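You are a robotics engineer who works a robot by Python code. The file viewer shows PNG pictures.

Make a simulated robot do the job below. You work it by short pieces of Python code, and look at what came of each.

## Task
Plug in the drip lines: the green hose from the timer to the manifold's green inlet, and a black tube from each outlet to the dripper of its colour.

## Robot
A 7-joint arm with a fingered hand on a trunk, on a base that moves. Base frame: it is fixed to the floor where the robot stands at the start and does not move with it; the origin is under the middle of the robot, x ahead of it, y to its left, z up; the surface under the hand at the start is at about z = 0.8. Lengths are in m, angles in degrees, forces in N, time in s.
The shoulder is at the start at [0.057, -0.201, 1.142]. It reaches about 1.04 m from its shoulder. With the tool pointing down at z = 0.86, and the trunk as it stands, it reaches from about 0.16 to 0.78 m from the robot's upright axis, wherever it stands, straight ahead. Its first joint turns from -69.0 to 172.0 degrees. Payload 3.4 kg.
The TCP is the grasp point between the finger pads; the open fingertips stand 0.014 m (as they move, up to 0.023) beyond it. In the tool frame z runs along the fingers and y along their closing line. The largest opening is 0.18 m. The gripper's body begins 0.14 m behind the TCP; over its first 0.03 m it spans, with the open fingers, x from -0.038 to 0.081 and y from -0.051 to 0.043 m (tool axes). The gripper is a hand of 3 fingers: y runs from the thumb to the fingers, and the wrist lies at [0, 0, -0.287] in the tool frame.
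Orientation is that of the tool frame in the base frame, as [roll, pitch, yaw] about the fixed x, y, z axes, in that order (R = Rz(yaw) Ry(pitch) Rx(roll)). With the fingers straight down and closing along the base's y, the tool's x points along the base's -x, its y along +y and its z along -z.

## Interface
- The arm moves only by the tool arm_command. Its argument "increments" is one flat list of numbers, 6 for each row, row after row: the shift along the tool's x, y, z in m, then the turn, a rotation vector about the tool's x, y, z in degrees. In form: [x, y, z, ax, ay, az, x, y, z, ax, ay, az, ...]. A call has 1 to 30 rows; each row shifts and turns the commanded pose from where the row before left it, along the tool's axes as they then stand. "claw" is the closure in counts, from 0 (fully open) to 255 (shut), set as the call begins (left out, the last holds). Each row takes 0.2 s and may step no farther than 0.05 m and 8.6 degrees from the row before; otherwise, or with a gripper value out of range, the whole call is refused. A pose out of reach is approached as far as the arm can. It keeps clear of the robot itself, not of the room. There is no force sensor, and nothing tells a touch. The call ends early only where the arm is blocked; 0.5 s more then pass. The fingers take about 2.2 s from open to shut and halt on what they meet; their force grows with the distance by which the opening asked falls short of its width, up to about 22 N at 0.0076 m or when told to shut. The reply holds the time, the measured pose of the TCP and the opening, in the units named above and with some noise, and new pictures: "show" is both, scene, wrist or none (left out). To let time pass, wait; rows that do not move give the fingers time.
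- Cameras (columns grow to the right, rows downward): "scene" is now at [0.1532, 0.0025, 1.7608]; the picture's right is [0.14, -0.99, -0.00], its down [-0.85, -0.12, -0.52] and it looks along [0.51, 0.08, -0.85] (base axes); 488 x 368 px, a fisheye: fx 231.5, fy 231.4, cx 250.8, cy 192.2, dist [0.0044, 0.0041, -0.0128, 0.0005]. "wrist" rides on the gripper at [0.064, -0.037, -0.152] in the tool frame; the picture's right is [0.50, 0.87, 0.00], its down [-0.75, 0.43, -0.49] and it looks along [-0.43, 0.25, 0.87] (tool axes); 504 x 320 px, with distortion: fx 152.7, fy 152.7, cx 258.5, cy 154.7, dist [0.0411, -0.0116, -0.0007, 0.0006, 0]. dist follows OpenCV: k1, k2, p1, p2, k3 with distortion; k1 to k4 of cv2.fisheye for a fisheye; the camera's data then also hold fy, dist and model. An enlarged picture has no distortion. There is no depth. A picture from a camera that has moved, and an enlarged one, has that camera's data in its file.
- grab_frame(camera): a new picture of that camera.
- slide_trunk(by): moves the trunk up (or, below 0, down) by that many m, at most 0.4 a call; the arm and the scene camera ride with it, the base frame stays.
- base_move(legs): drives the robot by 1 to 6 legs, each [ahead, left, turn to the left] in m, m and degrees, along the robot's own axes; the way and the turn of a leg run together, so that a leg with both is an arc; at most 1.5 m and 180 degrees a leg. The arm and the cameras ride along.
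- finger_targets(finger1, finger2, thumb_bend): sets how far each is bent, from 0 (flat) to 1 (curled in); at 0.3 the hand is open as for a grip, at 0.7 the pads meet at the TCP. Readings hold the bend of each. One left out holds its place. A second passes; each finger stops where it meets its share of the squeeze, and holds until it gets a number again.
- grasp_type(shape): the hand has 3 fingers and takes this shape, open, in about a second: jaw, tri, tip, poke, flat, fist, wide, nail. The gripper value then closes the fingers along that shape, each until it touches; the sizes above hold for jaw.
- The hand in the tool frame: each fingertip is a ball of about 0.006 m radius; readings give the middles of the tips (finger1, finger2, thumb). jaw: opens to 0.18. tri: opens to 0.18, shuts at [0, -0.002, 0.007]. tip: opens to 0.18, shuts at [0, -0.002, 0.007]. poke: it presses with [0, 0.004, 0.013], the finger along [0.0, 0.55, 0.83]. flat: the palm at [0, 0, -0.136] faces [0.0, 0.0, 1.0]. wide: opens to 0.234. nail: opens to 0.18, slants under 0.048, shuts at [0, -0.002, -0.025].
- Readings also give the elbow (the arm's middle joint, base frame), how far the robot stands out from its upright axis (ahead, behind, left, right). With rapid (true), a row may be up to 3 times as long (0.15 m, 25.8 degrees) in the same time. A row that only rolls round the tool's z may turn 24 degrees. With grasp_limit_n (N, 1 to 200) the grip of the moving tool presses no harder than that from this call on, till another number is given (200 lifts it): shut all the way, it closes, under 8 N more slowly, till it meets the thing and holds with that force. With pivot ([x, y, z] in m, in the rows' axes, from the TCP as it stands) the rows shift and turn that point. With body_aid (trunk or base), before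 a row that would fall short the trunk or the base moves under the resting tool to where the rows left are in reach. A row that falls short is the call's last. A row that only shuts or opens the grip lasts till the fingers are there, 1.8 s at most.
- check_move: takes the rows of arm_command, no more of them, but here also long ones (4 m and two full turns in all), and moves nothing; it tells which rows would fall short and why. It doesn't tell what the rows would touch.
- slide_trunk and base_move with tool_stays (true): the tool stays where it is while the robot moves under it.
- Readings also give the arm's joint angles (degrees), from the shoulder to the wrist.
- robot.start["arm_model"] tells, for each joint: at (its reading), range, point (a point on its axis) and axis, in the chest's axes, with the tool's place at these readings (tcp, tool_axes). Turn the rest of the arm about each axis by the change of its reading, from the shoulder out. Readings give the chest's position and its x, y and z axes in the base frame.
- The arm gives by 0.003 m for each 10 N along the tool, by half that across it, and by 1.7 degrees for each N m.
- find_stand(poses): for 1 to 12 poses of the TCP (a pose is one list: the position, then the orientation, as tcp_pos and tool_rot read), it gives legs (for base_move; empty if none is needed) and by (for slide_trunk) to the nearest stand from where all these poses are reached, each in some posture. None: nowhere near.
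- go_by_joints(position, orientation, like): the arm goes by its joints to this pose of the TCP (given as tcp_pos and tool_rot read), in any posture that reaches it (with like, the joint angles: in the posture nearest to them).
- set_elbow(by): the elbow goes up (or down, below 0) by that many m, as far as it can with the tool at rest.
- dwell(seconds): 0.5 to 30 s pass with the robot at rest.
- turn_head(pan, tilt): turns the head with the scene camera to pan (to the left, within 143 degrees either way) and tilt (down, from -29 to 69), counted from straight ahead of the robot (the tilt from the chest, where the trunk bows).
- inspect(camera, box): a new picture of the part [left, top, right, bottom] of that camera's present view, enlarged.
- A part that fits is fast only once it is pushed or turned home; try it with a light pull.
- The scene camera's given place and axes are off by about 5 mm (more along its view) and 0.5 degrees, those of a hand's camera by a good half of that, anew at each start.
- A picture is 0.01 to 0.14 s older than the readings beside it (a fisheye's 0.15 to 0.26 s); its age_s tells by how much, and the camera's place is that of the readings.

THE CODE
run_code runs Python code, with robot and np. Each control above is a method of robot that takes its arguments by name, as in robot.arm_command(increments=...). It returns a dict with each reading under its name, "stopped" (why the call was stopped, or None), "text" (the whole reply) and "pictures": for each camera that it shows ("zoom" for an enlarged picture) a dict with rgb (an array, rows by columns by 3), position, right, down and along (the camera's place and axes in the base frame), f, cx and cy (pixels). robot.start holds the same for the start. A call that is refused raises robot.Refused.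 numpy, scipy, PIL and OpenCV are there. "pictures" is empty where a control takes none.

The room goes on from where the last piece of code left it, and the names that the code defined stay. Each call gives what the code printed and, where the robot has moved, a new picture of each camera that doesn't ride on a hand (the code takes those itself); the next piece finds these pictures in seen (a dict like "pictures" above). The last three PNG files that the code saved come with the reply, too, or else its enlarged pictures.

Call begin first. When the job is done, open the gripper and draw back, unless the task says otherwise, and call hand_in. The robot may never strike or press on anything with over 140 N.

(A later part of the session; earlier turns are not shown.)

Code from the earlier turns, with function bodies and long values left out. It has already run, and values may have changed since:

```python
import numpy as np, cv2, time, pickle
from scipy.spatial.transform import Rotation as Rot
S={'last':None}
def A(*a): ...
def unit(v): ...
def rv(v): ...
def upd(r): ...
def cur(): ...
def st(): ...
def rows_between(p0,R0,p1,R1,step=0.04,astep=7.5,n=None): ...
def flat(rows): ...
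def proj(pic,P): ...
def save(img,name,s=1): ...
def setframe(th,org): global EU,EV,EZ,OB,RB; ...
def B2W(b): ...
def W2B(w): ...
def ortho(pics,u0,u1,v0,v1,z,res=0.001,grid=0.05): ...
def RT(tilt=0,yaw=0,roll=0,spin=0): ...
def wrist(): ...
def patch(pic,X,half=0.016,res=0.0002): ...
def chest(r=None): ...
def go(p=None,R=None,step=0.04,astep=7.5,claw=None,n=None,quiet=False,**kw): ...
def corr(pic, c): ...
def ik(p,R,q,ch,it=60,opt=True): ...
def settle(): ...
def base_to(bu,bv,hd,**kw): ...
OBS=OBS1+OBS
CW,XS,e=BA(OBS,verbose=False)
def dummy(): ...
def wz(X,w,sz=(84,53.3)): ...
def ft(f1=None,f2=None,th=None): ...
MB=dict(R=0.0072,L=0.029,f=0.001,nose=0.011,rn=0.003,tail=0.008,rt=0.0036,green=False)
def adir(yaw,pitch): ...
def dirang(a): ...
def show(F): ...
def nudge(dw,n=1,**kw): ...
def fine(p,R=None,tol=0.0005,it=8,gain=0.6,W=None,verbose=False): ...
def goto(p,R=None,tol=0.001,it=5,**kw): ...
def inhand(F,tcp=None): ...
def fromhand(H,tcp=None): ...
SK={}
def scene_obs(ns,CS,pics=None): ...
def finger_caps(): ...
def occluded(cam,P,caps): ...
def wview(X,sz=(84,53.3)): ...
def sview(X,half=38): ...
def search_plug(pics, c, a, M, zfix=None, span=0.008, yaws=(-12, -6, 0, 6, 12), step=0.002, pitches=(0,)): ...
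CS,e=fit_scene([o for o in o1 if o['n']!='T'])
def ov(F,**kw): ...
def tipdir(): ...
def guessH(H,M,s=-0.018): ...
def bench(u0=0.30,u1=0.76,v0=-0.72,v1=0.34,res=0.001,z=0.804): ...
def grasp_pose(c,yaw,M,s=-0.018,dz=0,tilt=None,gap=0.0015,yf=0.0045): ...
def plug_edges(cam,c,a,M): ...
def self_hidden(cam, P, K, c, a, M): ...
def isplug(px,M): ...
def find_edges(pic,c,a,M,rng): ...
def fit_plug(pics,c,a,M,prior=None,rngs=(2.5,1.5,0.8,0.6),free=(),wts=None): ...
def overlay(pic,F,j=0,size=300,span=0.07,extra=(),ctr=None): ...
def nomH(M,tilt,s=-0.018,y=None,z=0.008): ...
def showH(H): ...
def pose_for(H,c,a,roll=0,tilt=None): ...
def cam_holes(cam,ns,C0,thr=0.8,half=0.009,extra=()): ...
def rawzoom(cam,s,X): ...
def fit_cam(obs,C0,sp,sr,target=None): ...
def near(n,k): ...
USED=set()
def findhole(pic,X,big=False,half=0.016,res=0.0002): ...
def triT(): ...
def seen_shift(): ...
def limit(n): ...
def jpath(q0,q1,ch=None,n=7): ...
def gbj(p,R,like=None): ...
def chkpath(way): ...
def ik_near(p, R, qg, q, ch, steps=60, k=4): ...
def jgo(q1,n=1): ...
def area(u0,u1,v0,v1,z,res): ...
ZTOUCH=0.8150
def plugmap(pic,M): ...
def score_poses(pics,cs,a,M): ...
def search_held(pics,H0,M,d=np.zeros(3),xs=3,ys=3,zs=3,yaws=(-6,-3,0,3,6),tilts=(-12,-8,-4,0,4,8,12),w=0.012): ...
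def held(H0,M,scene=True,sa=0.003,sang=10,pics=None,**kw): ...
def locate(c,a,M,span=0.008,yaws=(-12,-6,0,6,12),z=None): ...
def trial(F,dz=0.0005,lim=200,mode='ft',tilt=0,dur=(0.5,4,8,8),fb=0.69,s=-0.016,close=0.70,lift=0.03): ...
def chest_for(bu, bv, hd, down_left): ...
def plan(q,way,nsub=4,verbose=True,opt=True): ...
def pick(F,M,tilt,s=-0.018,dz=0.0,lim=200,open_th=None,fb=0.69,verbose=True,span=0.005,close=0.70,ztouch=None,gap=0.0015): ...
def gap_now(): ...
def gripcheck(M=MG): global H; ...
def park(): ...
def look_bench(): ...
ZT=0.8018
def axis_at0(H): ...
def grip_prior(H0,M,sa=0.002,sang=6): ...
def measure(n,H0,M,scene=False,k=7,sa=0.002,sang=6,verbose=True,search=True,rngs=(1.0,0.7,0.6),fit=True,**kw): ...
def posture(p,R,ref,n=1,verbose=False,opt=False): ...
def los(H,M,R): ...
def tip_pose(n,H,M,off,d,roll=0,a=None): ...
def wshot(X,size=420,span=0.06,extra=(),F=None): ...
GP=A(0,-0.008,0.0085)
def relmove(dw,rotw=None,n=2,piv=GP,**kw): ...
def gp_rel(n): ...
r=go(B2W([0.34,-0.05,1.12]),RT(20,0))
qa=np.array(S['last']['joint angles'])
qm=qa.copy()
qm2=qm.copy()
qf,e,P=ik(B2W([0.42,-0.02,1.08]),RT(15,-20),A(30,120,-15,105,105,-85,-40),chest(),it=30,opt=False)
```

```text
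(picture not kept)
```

```python
ok=jgo(qm,2) and jgo(qm2,2) and jgo(qf,2)
if ok:
    r=upd(robot.slide_trunk(by=0.03))
    r=base_to(-0.01,0.0,10)
    r=upd(robot.turn_head(pan=-40,tilt=48))
    ok=posture(B2W([0.56,-0.50,0.95]),RT(13,-80),[0,112,0,108,94,-78,25])
    r=go(B2W([0.592,-0.51,0.86]),RT(13,-84)); ft(0.62,0.62,0.58)
    Fb=locate(B2W([0.595,-0.535,0.809]),adir(-84,0),MB,span=0.01); show(Fb)
    save(overlay(Fb['pic'],Fb),'a.png')
```

```text
t 743.4 p [0.5135, 0.0085, 1.3015] rot [-168.5, 70.9, -163.7] w 0.0274 q [80.0, 140.2, -31.8, 102.4, -54.9, 51.0, 83.7] base [-0.0683, 0.4296, 19.9] trunk [-0.154, 0.389]
t 745.3 p [0.4844, -0.0019, 1.546] rot [-5.8, 57.6, -4.7] w 0.0274 q [80.1, 139.9, -31.2, 102.2, -58.6, 0.9, 87.4] base [-0.0684, 0.4296, 19.9] trunk [-0.154, 0.389]
t 748.1 p [0.4491, -0.0546, 1.6044] rot [-6.2, 57.5, -4.7] w 0.0274 q [79.6, 140.5, -31.6, 99.6, 11.0, 3.4, 18.3] base [-0.0684, 0.4296, 19.9] trunk [-0.154, 0.389]
t 750.8 p [0.4845, -0.1315, 1.5575] rot [-5.8, 57.4, -5.0] w 0.0274 q [78.7, 141.5, -33.2, 102.8, 104.8, 2.8, -74.9] base [-0.0684, 0.4296, 19.9] trunk [-0.153, 0.389]
t 752.6 p [0.5738, -0.0092, 1.292] rot [149.6, 65.7, 153.3] w 0.0274 q [72.1, 138.6, -24.3, 113.8, 115.7, -45.5, -60.6] base [-0.0683, 0.4296, 19.9] trunk [-0.153, 0.389]
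t 755.2 p [0.4202, 0.0459, 1.0799] rot [-179.9, 15.1, 168.9] w 0.0277 q [65.3, 135.0, -15.8, 124.3, 127.1, -93.5, -46.4] base [-0.0683, 0.4296, 19.9] trunk [-0.153, 0.389]
base [-0.0127  0.002  10.63  ]
posture [ 19. 115.  -3. 111. 102. -89.  19.] e 0.000 m 26 zmin 0.95 umax 0.56 0.55
t 764.5 p [0.63, -0.4074, 0.9504] rot [-179.8, 12.8, 108.9] w 0.0277 q [20.5, 115.1, -4.0, 111.5, 102.3, -89.5, 19.2] base [-0.0116, -0.0007, 19.8] trunk [-0.183, 0.359]
c [ 0.5947 -0.5316  0.8085] ang [-86.75  -0.6 ] n [73] rms 0.68 sd [0.09 0.19 0.29 0.16 0.44] []
at 767 s; pictures: scene, a.png
```

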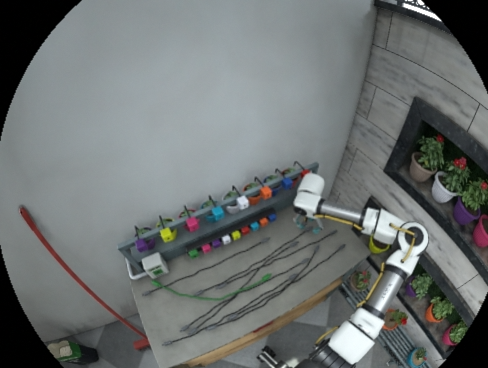

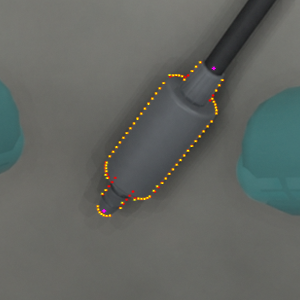

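```python
n='Mblue'; M=MB; TILT=15
Fp=pick(Fb,MB,15,s=-0.019,fb=0.695); im=[overlay(S['Fpick']['pic'],S['Fpick'])]
if Fp is not None:
    H=Fp['H']; showH(H); S['z0']=axis_at0(H)[2]+0.0005
    r=nudge(0.04*EZ,2); F=held(H,MB,scene=False,ys=3,zs=0); showH(F['H']); print(F['sc']); im+=ov(F); H=F['H']
    if F['sc']>0.6:
        p,R=tip_pose(n,H,M,-0.03*EU+0.005*EZ,np.zeros(3)); r=go(p-0.02*EU,R,step=0.025,astep=8); r=go(p,R); st(); print(S['last']['fingertips'])
        F=measure(n,H,MB); im+=ov(F,extra=[SK[n]]); H=F['H']
save(np.hstack(im),'a.png',1.4)
```

```text
c [ 0.5947 -0.5331  0.808 ] ang [-86.72  -0.34] n [72] rms 0.92 sd [0.08 0.23 0.28 0.14 0.42] []
pick err tool mm [-0.6 -0.2 -0.1] dz 0.3
[0.68, 0.68, 0.69] [[0.0084, 0.0075, 0.0078], [-0.0074, 0.0071, 0.0081], [0.0, -0.0129, 0.009]] 774.0
H [-17.2 -10.1  14.1] yaw -0.2 tilt 15.2
H [-18.2  -4.5  15.3] yaw -3.8 tilt 15.9
1.0378228440682093
t 778.7 p [0.6893, -0.2856, 0.8574] rot [-179.9, 16.0, -167.5] w 0.0056 q [9.3, 102.3, 3.3, 118.8, 90.5, -71.5, -51.7] base [-0.0117, -0.0007, 19.8] trunk [-0.183, 0.359]
[[0.0105, 0.005, 0.0086], [-0.0089, 0.0071, 0.0081], [0.0, -0.0129, 0.009]]
holes ['Mblue', 'Mcyan', 'Mred', 'Myellow'] shift [-1.2 -0.6  0.6] tip-hole [-29.9  -1.7   5. ] ang [-0.3 -0.7] n [27] rms 0.93 sc 1.12 H [-19.4  -4.4  16. ] yaw -3.9 tilt 16.7
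at 779 s; pictures: scene, a.png
```

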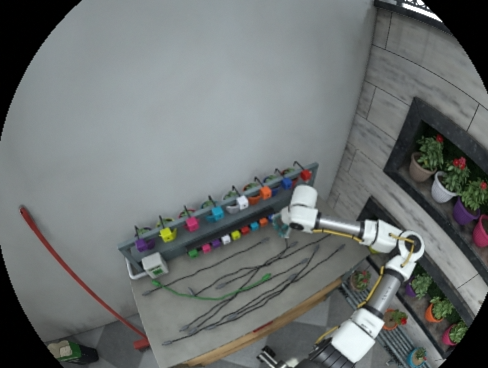

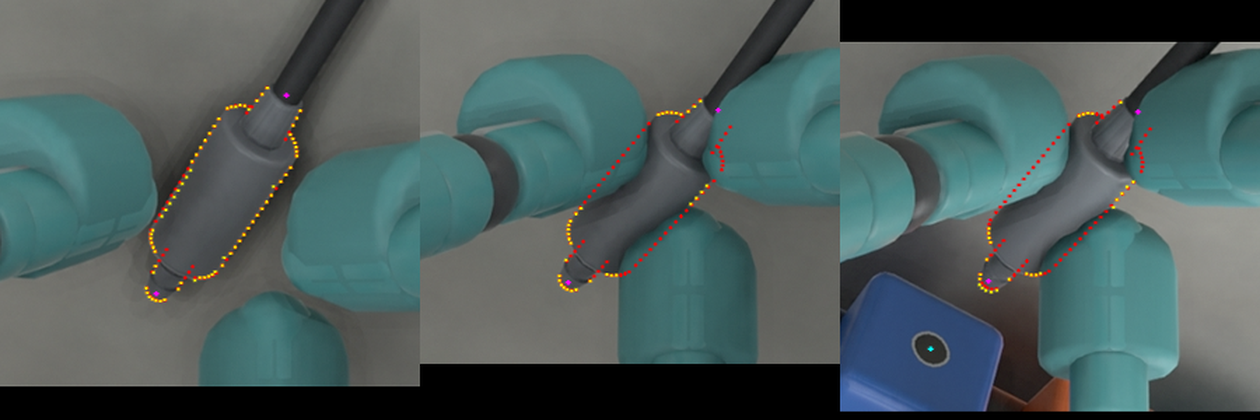

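```python
d=F['d']; p,R=tip_pose(n,H,M,np.zeros(3),d); L=los(H,M,R); print(W2B(L))
p,R=tip_pose(n,H,M,-0.006*EU+0.001*EZ,d); r=go(p,R,step=0.012); fine(p,R,0.0007,3)
F=measure(n,H,MB); im=ov(F,extra=[SK[n]],size=420,span=0.05); H=F['H']
r=nudge(RB@(A(-0.003,0,0.0005)-F['tip']))
F=measure(n,H,MB,search=False); im+=ov(F,extra=[SK[n]],size=420,span=0.05); H=F['H']
zs=sview(SK[n],24); im.append(overlay(zs,F,None,size=420,span=0.1,extra=[SK[n]]))
save(np.hstack(im),'a.png')
```

```text
[ 0.6928  0.2069 -0.6908]
holes ['Morange', 'Mcyan', 'Mred'] shift [0.3 0.1 0.7] tip-hole [-6.   0.3  2.1] ang [-0.1  0.6] n [28] rms 0.99 sc 1.09 H [-18.1  -4.9  15.2] yaw -4.2 tilt 16.1
holes ['Morange', 'Mcyan', 'Mred'] shift [ 0.3 -0.1  0.2] tip-hole [-1.9  2.8 -1.9] ang [ 1.1 -3.9] n [16] rms 1.12 sc 0.00 H [-19.3  -4.2  17.2] yaw -3.0 tilt 20.6
at 780 s; pictures: scene, a.png
```

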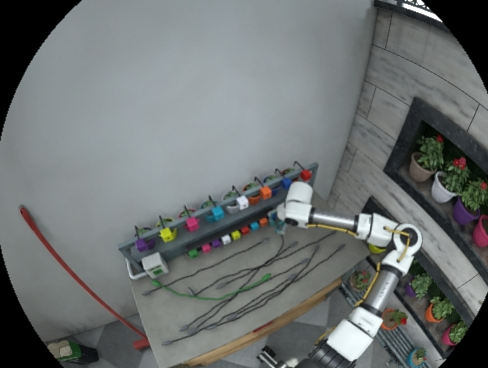

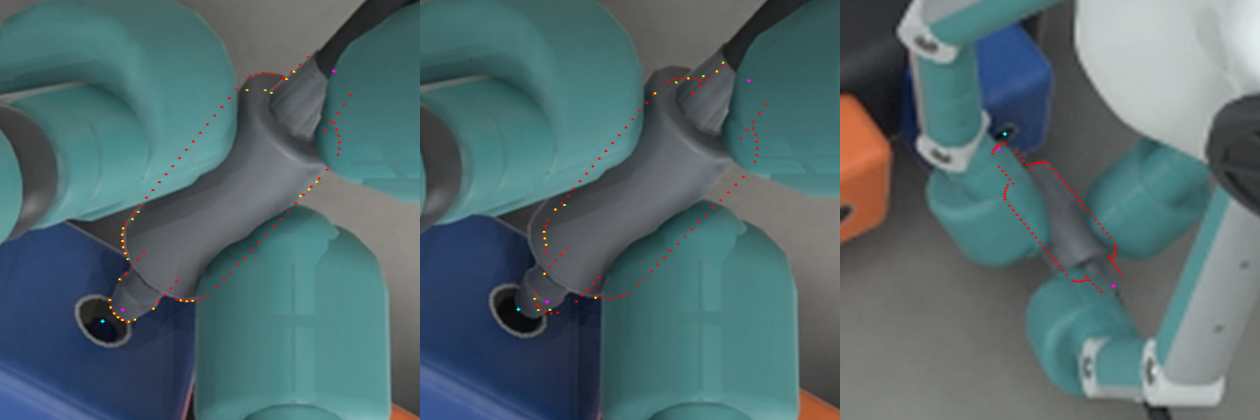

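```python
def camM(p): return Rot.from_matrix(np.stack([p['right'],p['down'],p['along']],1)).as_matrix()
HE_R=Rot.from_matrix([o['tcp'][1].T@camM(o['pic']) for o in OBS]).mean().as_matrix()
HE_p=np.mean([o['tcp'][1].T@(o['pic']['position']-o['tcp'][0]) for o in OBS],0); print(HE_p,HE_R.T)
HEc_p=HE_p+HE_R@CW[:3]; HEc_R=HE_R@rv(CW[3:]); CAMT=HEc_p
lib9=r'''
def tool_of(pic):
    R=camM(pic)@HEc_R.T; return pic['position']-R@HEc_p,R
def grip_prior(H0,M,sa=0.002,sang=6,tcp=None):
    p,R=tcp or cur(); T=np.array(S['last']['fingertips']); y0=(T[0,1]+T[1,1]+2*T[2,1])/4; z0=S.get('z0',axis_at0(H0)[2]); s0=(H0[0]-axis_at0(H0))@H0[1]
    def pr(c,a):
        ct=R.T@(c-p); at=R.T@a; q=ct-at*ct[0]/at[0]
        return [(q[1]-y0)/0.0012,(q[2]-z0)/S.get('sz',0.0003),np.degrees(at[1])/5.0,((ct-q)@at-s0)/sa,np.degrees(np.linalg.norm(at-H0[1]))/sang]
    return pr
def search_held(pics,H0,M,tcp,xs=3,ys=3,zs=0,yaws=(-6,-3,0,3,6),tilts=(-12,-8,-4,0,4,8,12),w=0.012,ytips=False):
    p,R=tcp; T=np.array(S['last']['fingertips']); y0=(T[0,1]+T[1,1]+2*T[2,1])/4
    a0=H0[1]; q0=axis_at0(H0); s0=(H0[0]-q0)@a0; q0=A(0,y0 if ytips else q0[1],S.get('z0',q0[2]))
    yw0=np.degrees(np.arcsin(a0[1])); t0=np.degrees(np.arctan2(a0[2],-a0[0]))
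    G=np.array([(x,y,z) for x in np.arange(-xs,xs+.1,1) for y in np.arange(-ys,ys+.1,0.75) for z in np.arange(-zs,zs+.1,1.5)]); best=(-99,)
    for dy in yaws:
        for dt in tilts:
            y,t=np.radians([yw0+dy,t0+dt]); a=A(-np.cos(t)*np.cos(y),np.sin(y),np.sin(t)*np.cos(y))
            C=q0+(s0+G[:,:1]/1000)*a+G*A(0,1,1)/1000
            sc=score_poses(pics,C@R.T+p,R@a,M)-w*((G[:,0]/2)**2+(G[:,1]/1)**2+(G[:,2]/2)**2+(dy/3)**2+(dt/6)**2)
            j=int(np.argmax(sc))
            if sc[j]>best[0]: best=(sc[j],C[j],a)
    return (best[1],best[2]),best[0]
def held(H0,M,sa=0.003,sang=10,scene=False,**kw):
    c,a=fromhand(H0); z=wview(c-0.008*a); tcp=tool_of(z)
    H1,sc=search_held([z],H0,M,tcp,**dict(dict(ytips=True),**kw)); c,a=fromhand(H1,tcp)
    F=fit_plug([z],c,a,M,rngs=(1.2,0.8,0.6),prior=grip_prior(H0,M,sa,sang,tcp)); F['H']=inhand(F,tcp); F['sc']=sc; return F
def measure(n,H0,M,scene=False,k=7,sa=0.002,sang=6,verbose=True,search=True,rngs=(0.9,0.7,0.6),fit=True,**kw):
    c,a=fromhand(H0); m=c-0.004*a; ns=[q for q in near(n,18) if q not in USED][:k]
    w=robot.grab_frame(camera='wrist')['pictures']['wrist']; zw=rawzoom('wrist',corr(w,CW),m)
    ow=cam_holes('wrist',ns,CW,0.86,extra=[zw],same=zw); cw,ew=fit_cam(ow,CW,0.0012,0.12,n) if ow else (CW,None)
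    pw=corr(zw,cw); tcp=tool_of(pw); p,R=cur(); d=fromhand(H0,tcp)[0]-c
    pics=[pw]; gp=grip_prior(H0,M,sa,sang,tcp); sc=0; H1=H0
    if search: H1,sc=search_held(pics,H0,M,tcp,**dict(dict(xs=2,ys=1.5,zs=0,yaws=(-4,-2,0,2,4),tilts=(-8,-4,0,4,8)),**kw))
    c,a=fromhand(H1,tcp)
    if scene:
        s=robot.grab_frame(camera='scene')['pictures']['scene']; zs=rawzoom('scene',corr(s,CS),m)
        os_=cam_holes('scene',ns,CS,0.78,extra=[zs],same=zs); cs,es=fit_cam(os_,CS,0.002,0.1,n); pics.append(corr(zs,cs)); pics[-1]['nh']=len(os_)
    if fit: F=fit_plug(pics,c,a,M,rngs=rngs,prior=gp)
    else: F=dict(c=c,a=a,M=M,pics=pics,n=[0],rms=0)
    F['d']=d; F['H']=inhand(F,tcp); F['sc']=sc; F['tcp']=tcp
    F['tip']=RB.T@(F['c']+M['nose']*F['a']-SK[n]); F['ow']=ow; F['cam']=pw['position']
    if verbose:
        print('holes',len(ow),n in [q['n'] for q in ow],'shift',(RB.T@d*1000).round(1),'tip-hole',(F['tip']*1000).round(1),'ang',np.round(dirang(F['a']),1),'n',F['n'],'rms %.2f sc %.2f'%(F['rms'],sc),end=' '); showH(F['H'])
    return F
def cam_holes(cam,ns,C0,thr=0.8,half=0.009,extra=(),same=None):
    s=robot.grab_frame(camera=cam)['pictures'][cam]; sc_=corr(s,C0); zs=list(extra); out=[]
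    for n in ns:
        z=None
        for zz in zs:
            H,W=zz['rgb'].shape[:2]; uv=proj(corr(zz,C0),SK[n])
            if 45<uv[0]<W-45 and 45<uv[1]<H-45: z=zz
        if z is None:
            z=rawzoom(cam,sc_,SK[n])
            if z is None: continue
            if same is not None: z.update({k:same[k] for k in('position','right','down','along')})
            zs.append(z)
        zc=corr(z,C0); Q,sc,img=findhole(zc,SK[n],n in 'TG',half=half+0.008)
        if sc>thr and np.linalg.norm(Q-SK[n])<0.007: out.append(dict(n=n,pic={k:v for k,v in z.items() if k!='rgb'},uv=proj(zc,Q),sc=sc,Q=Q))
    return out
'''
open('lib9.py','w').write(lib9); exec(lib9)
H=(A(-0.0185,-0.0046,0.0155),unit(A(-np.cos(np.radians(16.3)),-0.07,np.sin(np.radians(16.3)))))
F=measure(n,H,MB); im=ov(F,extra=[SK[n]],size=420,span=0.05)
S['sz']=0.002; F2=measure(n,F['H'],MB,scene=True,search=False); S['sz']=0.0003; im+=ov(F2,extra=[SK[n]],size=420,span=0.05); print(F2['pics'][1]['nh'],F2['sd'])
save(np.hstack(im),'a.png')
```

```text
[ 0.0642 -0.0363 -0.1517] [[ 0.4994  0.8664 -0.0005]
 [-0.7542  0.4345 -0.4923]
 [-0.4263  0.2462  0.8704]]
holes 3 False shift [ 1.3 -2.  -0.6] tip-hole [-1.3  0.6  0. ] ang [0.  0.9] n [24] rms 0.71 sc 1.01 H [-19.4  -4.4  15.3] yaw -4.2 tilt 15.8
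holes 3 False shift [ 1.3 -2.  -0.6] tip-hole [-1.   0.5 -0.2] ang [-0.7  1.9] n [26, 12] rms 0.81 sc 0.00 H [-19.5  -4.3  15.9] yaw -5.0 tilt 14.7
6 [0.1397 0.0679 0.1594 0.2717 0.5231]
at 780 s; pictures: a.png
```

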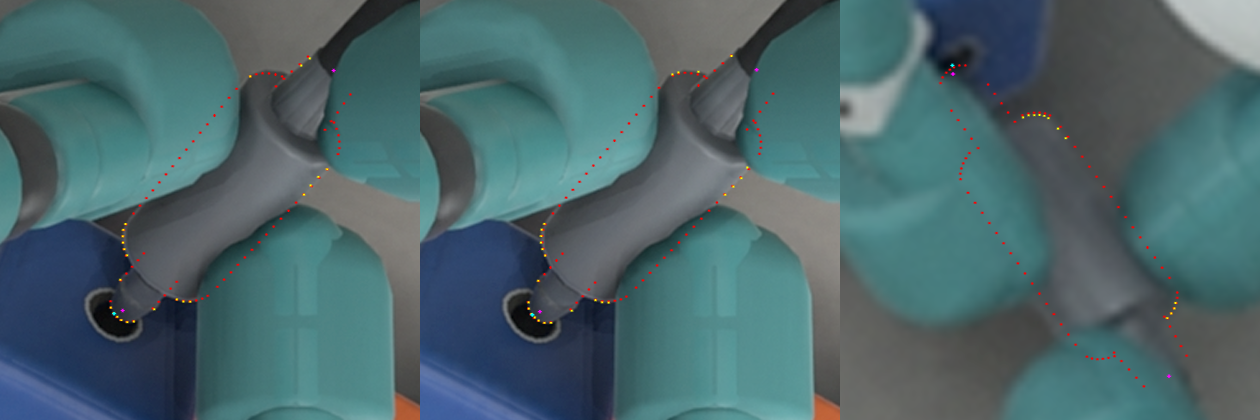

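```python
H=F2['H']; F=F2; t0=F['tcp'][0].copy(); cmd=np.zeros(3); im=[]
for i,mv in enumerate([A(0.003,-0.0005,0),A(0.004,0,0),A(0.004,0,0),A(0.003,0,0)]):
    r=nudge(RB@mv,2); cmd+=mv
    F=measure(n,H,MB,verbose=False,rngs=(0.8,0.6)); H=F['H']; got=RB.T@(F['tcp'][0]-t0)
    print('cmd',cmd*1000,'got',(got*1000).round(1),'tip',(F['tip']*1000).round(1),np.round(dirang(F['a']),1),F['n'],r['fingertips'],end=' '); showH(H)
    im+=ov(F,extra=[SK[n]],size=320,span=0.05)
    if cmd[0]-got[0]>0.004 or cmd[0]-0.001-F['tip'][0]>0.006: break
save(np.hstack(im),'a.png')
```

```text
cmd [ 3.  -0.5  0. ] got [ 2.4 -0.9 -0.2] tip [ 0.5 -0.8  2.2] [-3.6  5. ] [27] [[0.01, 0.007, 0.0077], [-0.0089, 0.0071, 0.0081], [0.0, -0.0129, 0.009]] H [-19.3  -4.1  13.7] yaw -7.8 tilt 11.7
cmd [ 7.  -0.5  0. ] got [ 4.3 -1.3 -1.1] tip [ 2.2 -0.2  0.6] [-1.3  4.2] [28] [[0.0103, 0.0072, 0.0087], [-0.0076, 0.0082, 0.008], [-0.0009, -0.0102, 0.0092]] H [-18.9  -3.5  14.1] yaw -5.4 tilt 12.4
cmd [11.  -0.5  0. ] got [ 5.6 -1.2 -0.9] tip [ 2.9 -0.4 -0.2] [1.3 2.3] [25] [[0.0111, 0.0051, 0.0083], [-0.0071, 0.0057, 0.0081], [-0.0004, -0.0122, 0.0085]] H [-18.3  -4.2  14.4] yaw -2.8 tilt 14.0
at 783 s; pictures: scene, a.png
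```

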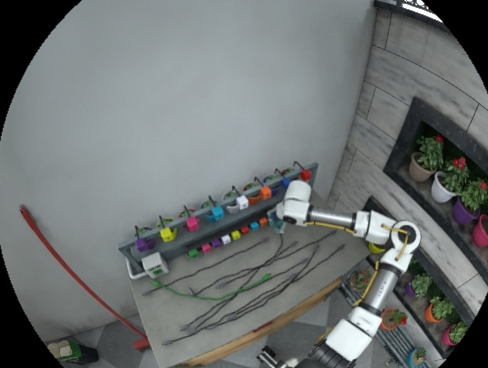

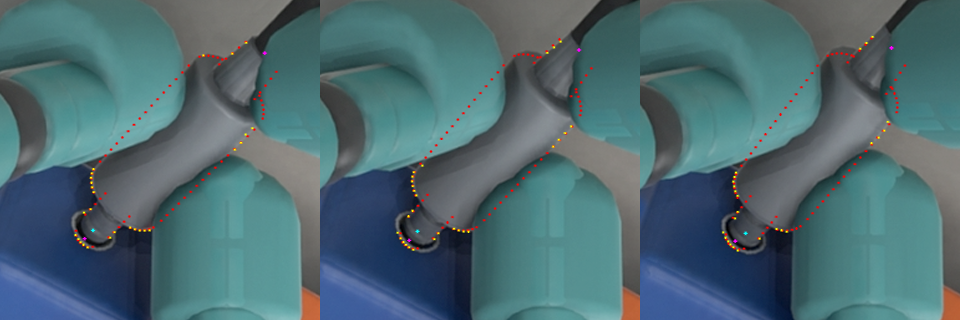

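```python
print(S['last']['text'])
z=wview(SK[n]-0.008*EU); zs=sview(SK[n],24)
F0=dict(c=SK[n]+5*EZ,a=EU,M=MB)
save(np.hstack([overlay(z,F0,None,size=600,span=0.045,ctr=SK[n]-0.008*EU),overlay(zs,F0,None,size=600,span=0.1,ctr=SK[n]-0.01*EU)]),'a.png')
```

```text
time: 783.4
tcp_pos: [0.7217, -0.2796, 0.8521]
tool_rot: [180.0, 16.3, -167.1]
width: 0.0059
shape: fingers
bend: [0.67, 0.69, 0.69]
fingertips: [[0.0111, 0.0051, 0.0083], [-0.0071, 0.0057, 0.0081], [-0.0004, -0.0122, 0.0085]]
joint angles: [-5.3, 108.8, 12.2, 112.5, 94.5, -64.0, -54.1]
elbow: [0.3263, -0.4738, 1.1886]
joints allow a turn about the tool's z of: [230.0, -110.0]
trunk travel left (down, up): [-0.183, 0.359]
robot x, y, heading: [-0.0117, -0.0007, 19.8]
stands out: [0.634, 0.267, 0.268, 0.65]
chest position: [0.0544, 0.018, 1.0768]
chest axes: [[0.9183, 0.331, -0.217], [-0.338, 0.9411, 0.0054], [0.206, 0.0684, 0.9762]]
head pan, tilt: [-40.1, 47.9]
at 783 s; pictures: a.png
```

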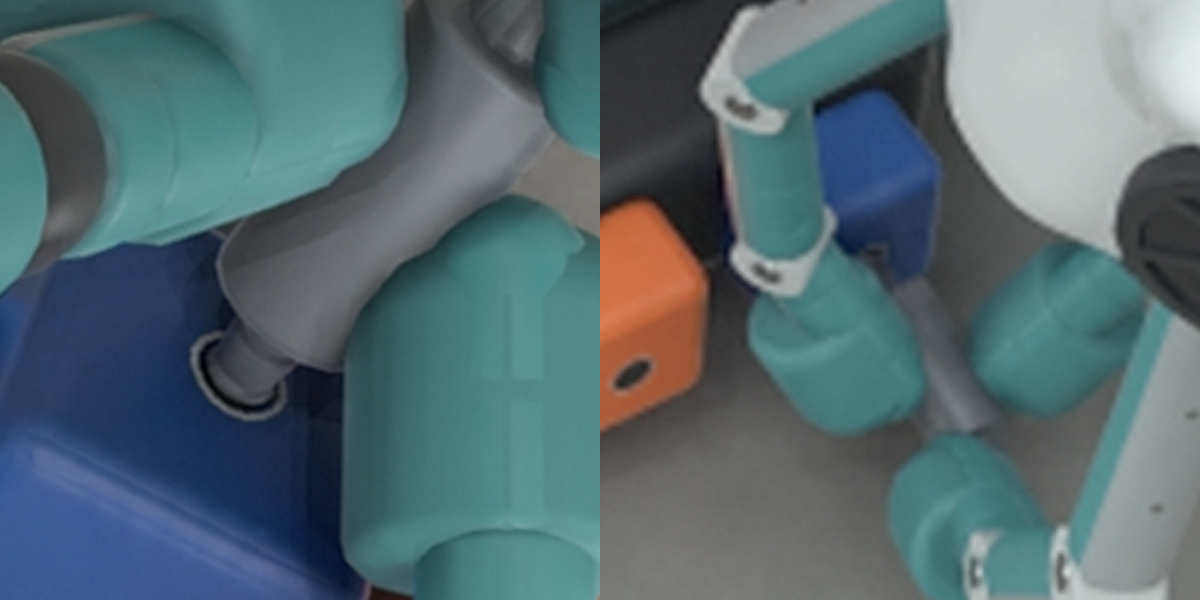

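```python
im=[]
for i,mv in enumerate([A(0.002,0,0),A(0.002,0,0),A(0.002,0,0),A(0.002,0,0)]):
    r=nudge(RB@mv,1); cmd+=mv
    F=measure(n,H,MB,verbose=False,rngs=(0.8,0.6)); H=F['H']; got=RB.T@(F['tcp'][0]-t0)
    print('cmd',cmd*1000,'got',(got*1000).round(1),'tip',(F['tip']*1000).round(1),np.round(dirang(F['a']),1),F['n'],r['fingertips'],end=' '); showH(H)
    im+=ov(F,extra=[SK[n]],size=320,span=0.05)
    if cmd[0]-got[0]>0.009 or r['stopped']: break
save(np.hstack(im),'a.png')
```

```text
cmd [13.  -0.5  0. ] got [ 7.4 -0.8 -1.8] tip [ 4.5  0.9 -1.7] [-1.   1.2] [21] [[0.0118, 0.0092, 0.0089], [-0.0064, 0.0093, 0.0077], [0.0001, -0.01, 0.0083]] H [-18.   -2.9  14.7] yaw -5.2 tilt 14.9
cmd [15.  -0.5  0. ] got [ 8.3 -0.4 -1.6] tip [ 3.3  0.2 -0.5] [-6.   3.3] [20] [[0.0113, 0.0112, 0.0104], [-0.0082, 0.0085, 0.0087], [-0.0003, -0.0077, 0.008]] H [-16.3  -2.8  13.6] yaw -10.2 tilt 12.7
cmd [17.  -0.5  0. ] got [12.1 -0.1 -1.4] tip [ 4.7  0.5 -2.2] [-1.9 -0.3] [19] [[0.0142, 0.0102, 0.0098], [-0.0063, 0.0077, 0.0077], [-0.0002, -0.0104, 0.0079]] H [-13.6  -3.4  14. ] yaw -6.2 tilt 16.4
cmd [19.  -0.5  0. ] got [12.5  0.  -0.9] tip [ 3.2  0.2 -0.7] [-2.2  2. ] [24] [[0.0173, 0.0091, 0.0095], [-0.0069, 0.0065, 0.0075], [0.0003, -0.0109, 0.0087]] H [-11.8  -3.7  13.1] yaw -6.3 tilt 14.2
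at 786 s; pictures: scene, a.png
```

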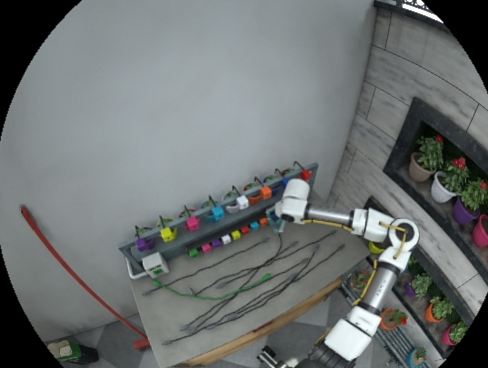

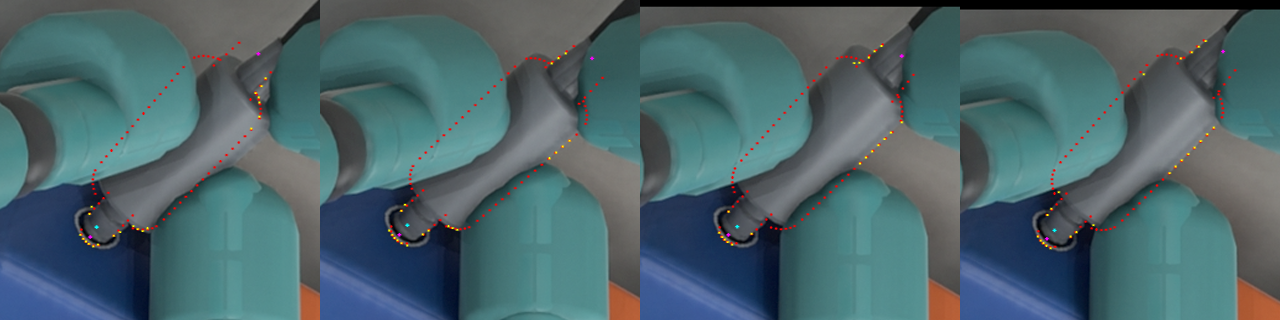

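```python
def spiral_rows(R,pts,piv=GP):
    # pts: list of (du,dv,dz,roll) offsets of the grip point from the start, bench axes
    p0=np.zeros(3); pp,Rp=p0,R; rows=[]
    for du,dv,dz,ro in pts:
        Rn=rv(ro*EU)@R; pn=R@piv+RB@A(du,dv,dz)-Rn@piv
        rows+=rows_between(pp,Rp,pn,Rn,n=1); pp,Rp=pn,Rn
    return rows
def wig(pts,piv):
    return upd(robot.arm_command(increments=flat(spiral_rows(cur()[1],pts,piv))))
def rec(tag=''):
    global F,H
    F=measure(n,H,M,verbose=False,rngs=(0.8,0.6)); H=F['H']; got=RB.T@(F['tcp'][0]-t0)
    print(tag,'lag',((cmd-got)*1000).round(1),'tip',(F['tip']*1000).round(1),np.round(dirang(F['a']),1),F['n'],S['last']['fingertips'],end=' '); showH(H)
    im.append(overlay(F['pics'][0],F,None,extra=[SK[n]],size=320,span=0.05))
im=[]
r=nudge(-0.002*EU); cmd[0]-=0.002
ft(None,None,0.75); rec('tight')
piv=axis_at0(H)
r=wig([(0,0,0,6),(0,0,0,12),(0,0,0,6),(0,0,0,0),(0,0,0,-6),(0,0,0,-12),(0,0,0,-6),(0,0,0,0)],piv); rec('twist')
w_=0.002
r=wig([(0,w_*np.cos(t),w_*np.sin(t),0) for t in np.linspace(0,2*np.pi,9)]+[(0,0,0,0)],piv); rec('circle')
save(np.hstack(im),'a.png',1.2)
```

```text
tight lag [4.1 0.2 0.7] tip [ 3.4 -0.3 -1.4] [-2.6 -0.6] [21] [[0.0168, 0.0094, 0.0091], [-0.0073, 0.0078, 0.0084], [-0.0003, -0.0093, 0.0082]] H [-11.5  -3.4  13.4] yaw -6.8 tilt 17.1
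twist lag [4.1 0.8 0.9] tip [ 4.  -0.6 -2.5] [-0.6 -2.4] [22] [[0.0187, 0.0084, 0.0088], [-0.0066, 0.0081, 0.0083], [0.0004, -0.0078, 0.0078]] H [-11.7  -3.5  14.1] yaw -4.9 tilt 19.0
circle lag [ 3.7 -0.   0.6] tip [ 4.   0.8 -1.5] [ 1.2 -0.6] [22] [[0.0187, 0.0084, 0.0088], [-0.0071, 0.0067, 0.0091], [0.0004, -0.0078, 0.0078]] H [-11.5  -3.2  13.6] yaw -3.1 tilt 17.2
at 792 s; pictures: scene, a.png
```

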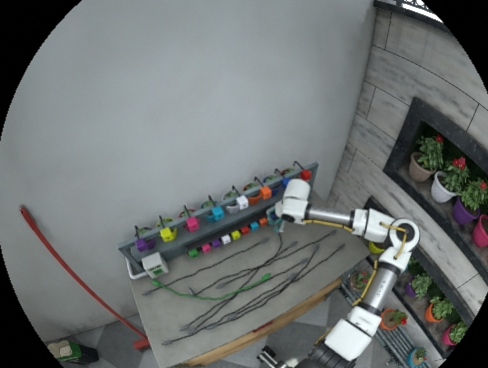

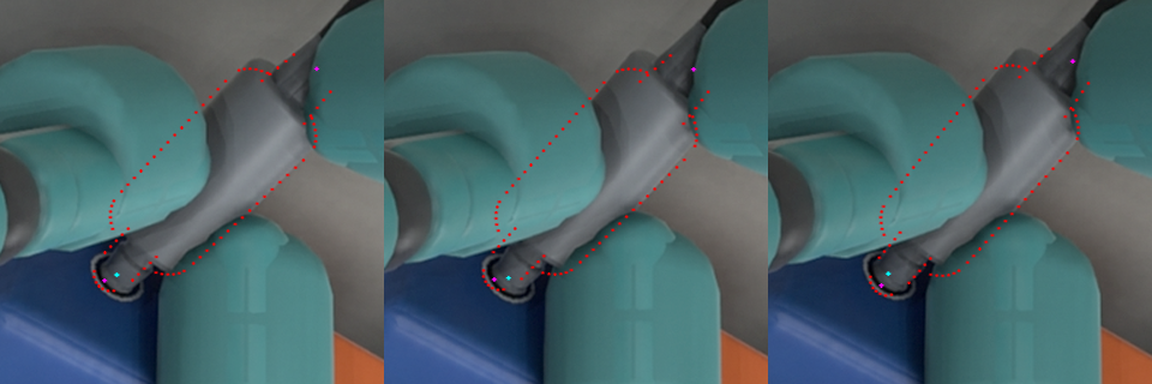

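```python
r=nudge(-0.035*EU,3); print(r['fingertips'])
F=held(H,MB); im=ov(F); showH(F['H'])
r=go(B2W([0.625,-0.40,0.819]),RT(15,-15),step=0.015); ft(None,None,0.6); r=nudge(0.04*EZ,2); settle()
Fb=locate(B2W([0.64,-0.405,0.809]),adir(-15,0),MB,span=0.02,yaws=range(-32,25,8),z=wview(B2W([0.63,-0.405,0.809]),(120,76))); show(Fb); print(Fb['sc']); im.append(overlay(Fb['pic'],Fb))
z=wview(SK['Mblue']); im.append(cv2.resize(patch(z,SK['Mblue'],0.008,0.00005)[0],(300,300)))
z=wview(SK['Morange']); im.append(cv2.resize(patch(z,SK['Morange'],0.008,0.00005)[0],(300,300)))
save(np.hstack(im),'a.png')
```

```text
[[0.0101, -0.0018, 0.0051], [-0.0091, 0.0031, 0.0077], [-0.0001, 0.0081, 0.0015]]
H [-11.5   4.2  13.7] yaw -0.9 tilt 18.0
c [ 0.642  -0.396   0.8086] ang [-39.   0.] n [0] rms 9.00 sd [20.  20.   0.5 20.   1. ] []
0.39375000819563866
at 797 s; pictures: scene, a.png
```

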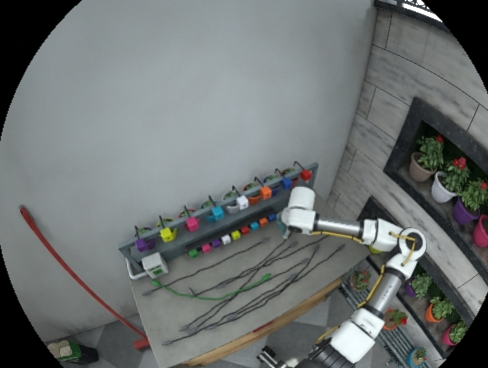

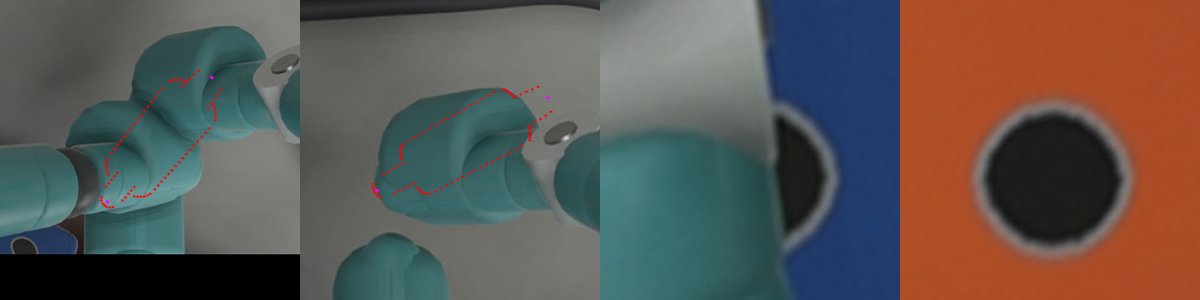

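```python
r=go(B2W([0.55,-0.45,0.93]),RT(15,-15)); ft(0.55,0.55,0.55)
w=corr(wrist(),CW); pics=[wz(B2W([u,v,0.81]),wrist(),(130,82)) for u,v in [(0.66,-0.40),(0.58,-0.38)]]
save(ortho([p for p in pics if p is not None],0.52,0.72,-0.52,-0.28,0.808,0.0004),'a.png')
```

```text
at 799 s; pictures: scene, a.png
```

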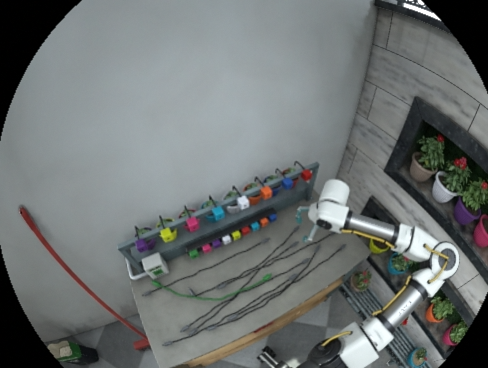

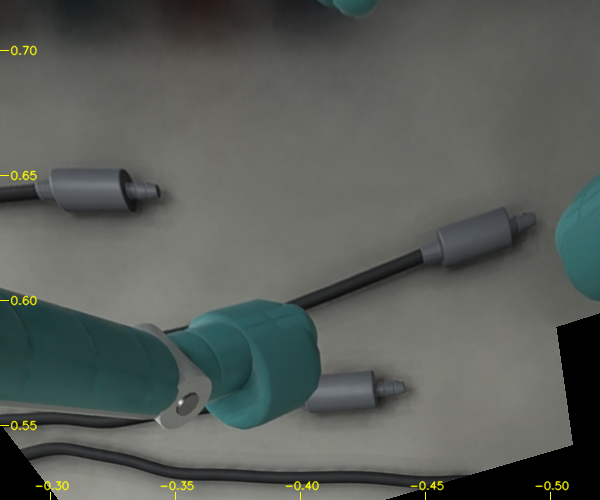

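```python
ft(0.45,0.45,0.5)
R=RT(0,-90,0)@rv([0,0,0]); R=rv(20*adir(-90,0))@R
T=np.array(S['last']['fingertips']); tgt=B2W([0.320,-0.50,0.7925]); p=tgt-R@T[2]
print(W2B(p+T@R.T))
r=goto(p+0.08*EZ,R,tol=0.002); r=goto(p,R,tol=0.001,step=0.015); st()
for lim in (5,12,200):
    limit(lim); settle(); p0=cur()[0]
    ft(None,None,0.66); settle(); settle(); T=np.array(S['last']['fingertips']); p1,R1=cur()
    print(lim,'give',(RB.T@(p1-p0)*1000).round(1),'thumb',T[2],W2B(p1+R1@T[2]),S['last']['tool_rot'])
    ft(None,None,0.5); settle(); print('   back',(RB.T@(cur()[0]-p0)*1000).round(1))
r=nudge(0.08*EZ,3); dummy()
```

```text
[[ 0.3979 -0.4468  0.8203]
 [ 0.3974 -0.5537  0.8192]
 [ 0.32   -0.5     0.7925]]
t 805.9 p [0.4387, -0.4383, 0.817] rot [159.9, -0.3, 98.8] w 0.0837 q [90.6, 140.2, -84.1, 144.6, 87.7, -62.2, 17.5] base [-0.0116, -0.0007, 19.8] trunk [-0.183, 0.359]
5 give [-1.3  0.  -0.9] thumb [ 0.0004 -0.0435  0.0091] [ 0.3267 -0.5001  0.7929] [160.2, -0.1, 98.8]
   back [ 1.3 -0.  -1.5]
12 give [-4.  -0.3  1.6] thumb [ 0.     -0.0428  0.0076] [ 0.3254 -0.5008  0.7957] [160.4, 0.0, 98.8]
   back [-1.8  0.5  0.6]
200 give [-2.9 -0.  -0.8] thumb [ 0.0003 -0.0411  0.0094] [ 0.3268 -0.4996  0.7929] [160.6, -0.3, 98.7]
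   back [-0.3 -0.7  0.1]
at 820 s; pictures: scene, d.png
```

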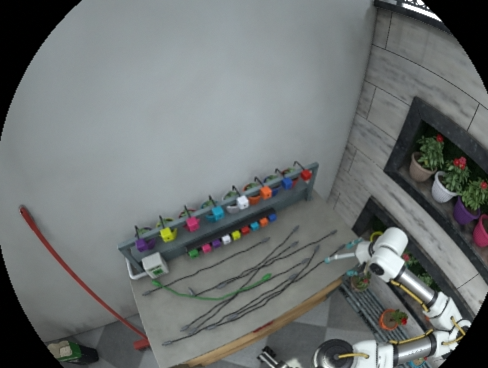

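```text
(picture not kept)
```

```python
lib10=r'''
def fit_in(n,H0,M,k=7,depth0=None,scene=False):
    # pose of a plug whose nose is in (or at) the hole: body edges only, axis through the hole
    c,a=fromhand(H0); m=c-0.004*a; ns=[q for q in near(n,18) if q not in USED and q!=n][:k]
    w=robot.grab_frame(camera='wrist')['pictures']['wrist']; zw=rawzoom('wrist',corr(w,CW),m)
    ow=cam_holes('wrist',ns,CW,0.86,extra=[zw],same=zw); cw,ew=fit_cam(ow,CW,0.0012,0.12,n) if ow else (CW,None)
    pw=corr(zw,cw); tcp=tool_of(pw); Mx=dict(M,skip=(2,3))
    H1,sc=search_held([pw],H0,M,tcp,xs=3,ys=1.5,zs=1.5,yaws=(-4,-2,0,2,4),tilts=(-6,-3,0,3,6)); c,a=fromhand(H1,tcp)
    sz=S.get('sz',0.0003); S['sz']=0.001; gp=grip_prior(H0,M,0.003,6,tcp)
    def pr(c,a):
        q=c-a*((c-SK[n])@EU)/(a@EU)-SK[n]
        return gp(c,a)+[q@EV/0.0008,q[2]/0.0006]
    F=fit_plug([pw],c,a,Mx,rngs=(0.9,0.7,0.6),prior=pr); S['sz']=sz
    F['H']=inhand(F,tcp); F['sc']=sc; F['tcp']=tcp; F['tip']=RB.T@(F['c']+M['nose']*F['a']-SK[n]); F['d']=tcp[0]-cur()[0]; F['ow']=ow
    return F
_fe=find_edges
def find_edges(pic,c,a,M,rng):
    return [e for e in _fe(pic,c,a,M,rng) if e[5] not in M.get('skip',())]
def pick(F,M,tilt,s=-0.017,dz=0.0,lim=200,open_th=None,fb=0.70,verbose=True,span=0.005,close=0.72,ztouch=None,gap=0.0015,press=0.0004):
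    ztouch=ZTOUCH if ztouch is None else ztouch; t=np.radians(tilt); rf=0.007+(0.70-fb)*0.2
    zt=ztouch+max(M['R']-0.006+dz,0.866*rf*np.sin(t)-press)-0.0072*(1-np.cos(t))
    c=F['c'].copy(); yaw=dirang(F['a'])[0]
    ft(fb,fb,open_th or (0.59 if M['green'] else 0.612)); yf=0.5*rf
    p,R=grasp_pose(c,yaw,M,s=s,tilt=tilt,yf=yf,gap=gap); p[2]=zt
    r=goto(p+0.022*EZ,R,step=0.03,tol=0.003,it=1)
    if not r['ok']: return None
    F=locate(c,adir(yaw,0),M,span=span,yaws=(-6,-3,0,3,6))
    if verbose: show(F)
    S['Fpick']=F
    if F['n'][0]<28 or F['sc']<0.9: print('plug not found well',F['sc']); return None
    c=F['c'].copy(); yaw=dirang(F['a'])[0]
    p,R=grasp_pose(c,yaw,M,s=s,tilt=tilt,yf=yf,gap=gap); p[2]=zt
    r=goto(p+0.004*EZ,R,step=0.01,tol=0.001,it=2); r=goto(p,R,tol=0.0007,step=0.005,it=6,grasp_limit_n=lim)
    # last look: place of the plug between the open fingers
    for k in range(3):
        F2=locate(c,adir(yaw,0),M,span=0.003,yaws=(-3,0,3)); tcp=tool_of(F2['pic']); Hh=inhand(F2,tcp); q=axis_at0(Hh)
        es=(Hh[0]-q)@Hh[1]+s; ey=q[1]-(yf-0.006-M['R']-gap); ez=cur()[0][2]-zt
        if verbose: print('pick err mm: s %.1f y %.1f z %.1f'%(es*1000,ey*1000,ez*1000),F2['n'])
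        if F2['n'][0]<20 or (abs(es)<0.0011 and abs(ey)<0.002 and ez<0.0009): break
        nudge(0.8*(es*adir(yaw,0)+ey*np.cross(EZ,adir(yaw,0))*(abs(ey)>0.001))-0.7*max(ez,0)*EZ)
    if abs(es)>0.004 or abs(ey)>0.004 or abs(ez)>0.003: print('pick: not at the place'); return None
    F=F2; F['H']=Hh
    S['z0']=0.0072+(cur()[0][2]-0.0072*np.cos(t)-ZT-M['R'])/np.cos(t)+0.0012
    ft(None,None,close)
    if verbose: print(S['last']['bend'],S['last']['fingertips'],S['last']['time'],'z0 %.1f cam %.1f'%(S['z0']*1000,axis_at0(Hh)[2]*1000))
    return F
'''
open('lib10.py','w').write(lib10); exec(lib10)
ft(0.6,0.6,0.58)
r=go(B2W([0.45,-0.49,0.95]),RT(10,-80))
ok=posture(B2W([0.58,-0.47,0.93]),RT(13,-70),[0,112,0,108,94,-78,15])
r=go(B2W([0.62,-0.465,0.86]),RT(13,-70))
Fb=locate(B2W([0.63,-0.483,0.809]),adir(-70,0),MB,span=0.01); show(Fb)
TILT=13; n='Mblue'; M=MB
Fp=pick(Fb,MB,13); im=[overlay(S['Fpick']['pic'],S['Fpick'])]
if Fp is not None:
    H=Fp['H']; showH(H)
    r=nudge(0.04*EZ,2); F=held(H,MB,ys=3); showH(F['H']); print(F['sc']); im+=ov(F); H=F['H']
    if F['sc']>0.6:
        p,R=tip_pose(n,H,M,-0.025*EU+0.003*EZ,np.zeros(3),roll=10); r=go(p-0.02*EU,R,step=0.025,astep=8); r=go(p,R); st(); print(S['last']['fingertips'])
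        F=measure(n,H,MB); im+=ov(F,extra=[SK[n]]); H=F['H']
save(np.hstack(im),'a.png',1.3)
```

```text
posture [ 13. 115.   1. 113. 100. -85.  13.] e 0.000 m 30 zmin 0.93 umax 0.58 0.56
t 825.2 p [0.6451, -0.3751, 0.929] rot [-179.9, 13.1, 118.9] w 0.041 q [14.8, 114.1, 0.4, 114.0, 100.1, -86.0, 14.3] base [-0.0122, -0.0001, 19.6] trunk [-0.183, 0.359]
c [ 0.6293 -0.4813  0.8086] ang [-72.04  -0.77] n [74] rms 0.71 sd [0.13 0.15 0.29 0.16 0.45] []
c [ 0.6308 -0.4814  0.8084] ang [-72.01  -0.75] n [69] rms 1.04 sd [0.14 0.19 0.31 0.14 0.41] []
pick err mm: s -3.0 y 0.2 z -0.5 [49]
pick err mm: s 0.5 y 0.9 z -0.5 [50]
[0.69, 0.69, 0.67] [[0.0061, 0.0052, 0.0089], [-0.0057, 0.0043, 0.0086], [0.0001, -0.0173, 0.01]] 836.0 z0 8.1 cam 6.5
H [-16.9  -9.7  11. ] yaw 0.7 tilt 14.8
H [-16.3  -3.9  12.2] yaw 5.2 tilt 14.1
1.1254679286877314
t 840.2 p [0.6981, -0.2822, 0.8553] rot [170.1, 12.9, -178.6] w 0.0073 q [5.4, 101.7, 7.9, 112.0, 99.6, -70.0, -49.4] base [-0.0122, -0.0, 19.6] trunk [-0.183, 0.359]
[[0.0061, 0.0032, 0.0062], [-0.0056, 0.0038, 0.0071], [-0.0004, -0.0177, 0.0107]]
holes 4 True shift [ 0.6 -0.9 -1. ] tip-hole [-23.   -4.8   1.9] ang [-4.1 -0.9] n [23] rms 0.97 sc 1.05 H [-17.4  -6.8  12.6] yaw 0.9 tilt 14.3
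at 840 s; pictures: scene, a.png
```

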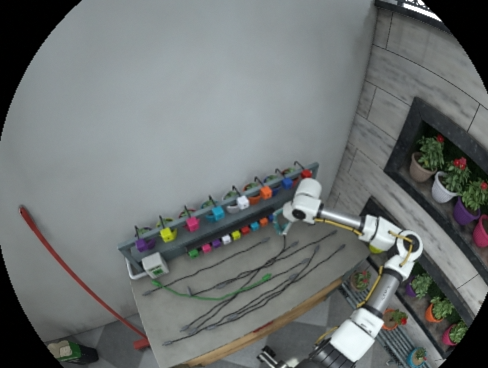

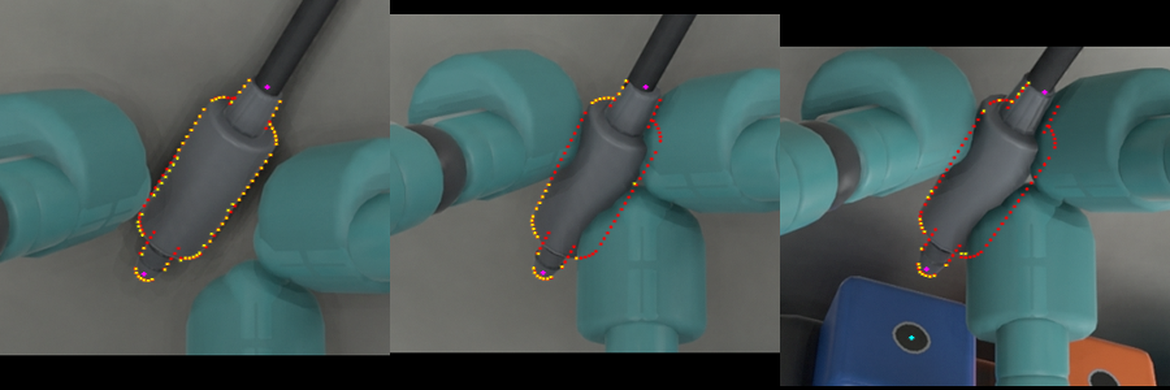

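```python
ROLL=10
def aim(off,it=2,scene=False,tol=0.0005,verbose=True):
    global F,H
    for i in range(it):
        pt,Rt=F['tcp']; p,R=cur()
        # wanted tool pose, as a change from the camera-measured one
        pw,Rw=pose_for(H,SK[n]+RB@off-M['nose']*EU,EU,roll=ROLL)
        ang=np.degrees(Rot.from_matrix(Rt.T@Rw).magnitude())
        if ang<1.0: r=nudge(RB@(off-F['tip']),1 if np.linalg.norm(off-F['tip'])<0.012 else 2)
        else: r=upd(robot.arm_command(increments=flat(rows_between(pt,Rt,pw,Rw,0.012,4))))
        F=measure(n,H,M,scene=scene,verbose=verbose); H=F['H']
        e=F['tip']-off
        if np.hypot(e[1],e[2])<tol and abs(e[0])<0.0012 and np.abs(dirang(F['a'])).max()<1.5: break
    return F
aim(A(-0.005,0,0.0),2)
S['sz']=0.002; F=measure(n,H,MB,scene=True,search=False); print(F['sd']); S['sz']=0.0003
save(np.hstack(ov(F,extra=[SK[n]],size=480,span=0.05)),'a.png')
```

```text
holes 2 False shift [ 1.3 -0.8 -1. ] tip-hole [-4.8 -0.4 -0. ] ang [0.4 3.1] n [26] rms 0.81 sc 1.06 H [-16.8  -7.2  11.5] yaw 1.8 tilt 11.2
holes 3 True shift [ 0.8 -1.1 -1.6] tip-hole [-4.8  0.8 -2.3] ang [ 3.  -6.8] n [28] rms 0.81 sc 1.12 H [-18.   -6.7  14.1] yaw 3.7 tilt 18.4
holes 3 True shift [ 0.8 -1.1 -1.7] tip-hole [-3.5  1.2 -3.2] ang [ 3.2 -6.7] n [31, 0] rms 0.96 sc 0.00 H [-19.   -6.5  15.2] yaw 3.8 tilt 18.4
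[0.2828 0.1202 0.3353 0.2889 0.5118]
at 842 s; pictures: scene, a.png
```

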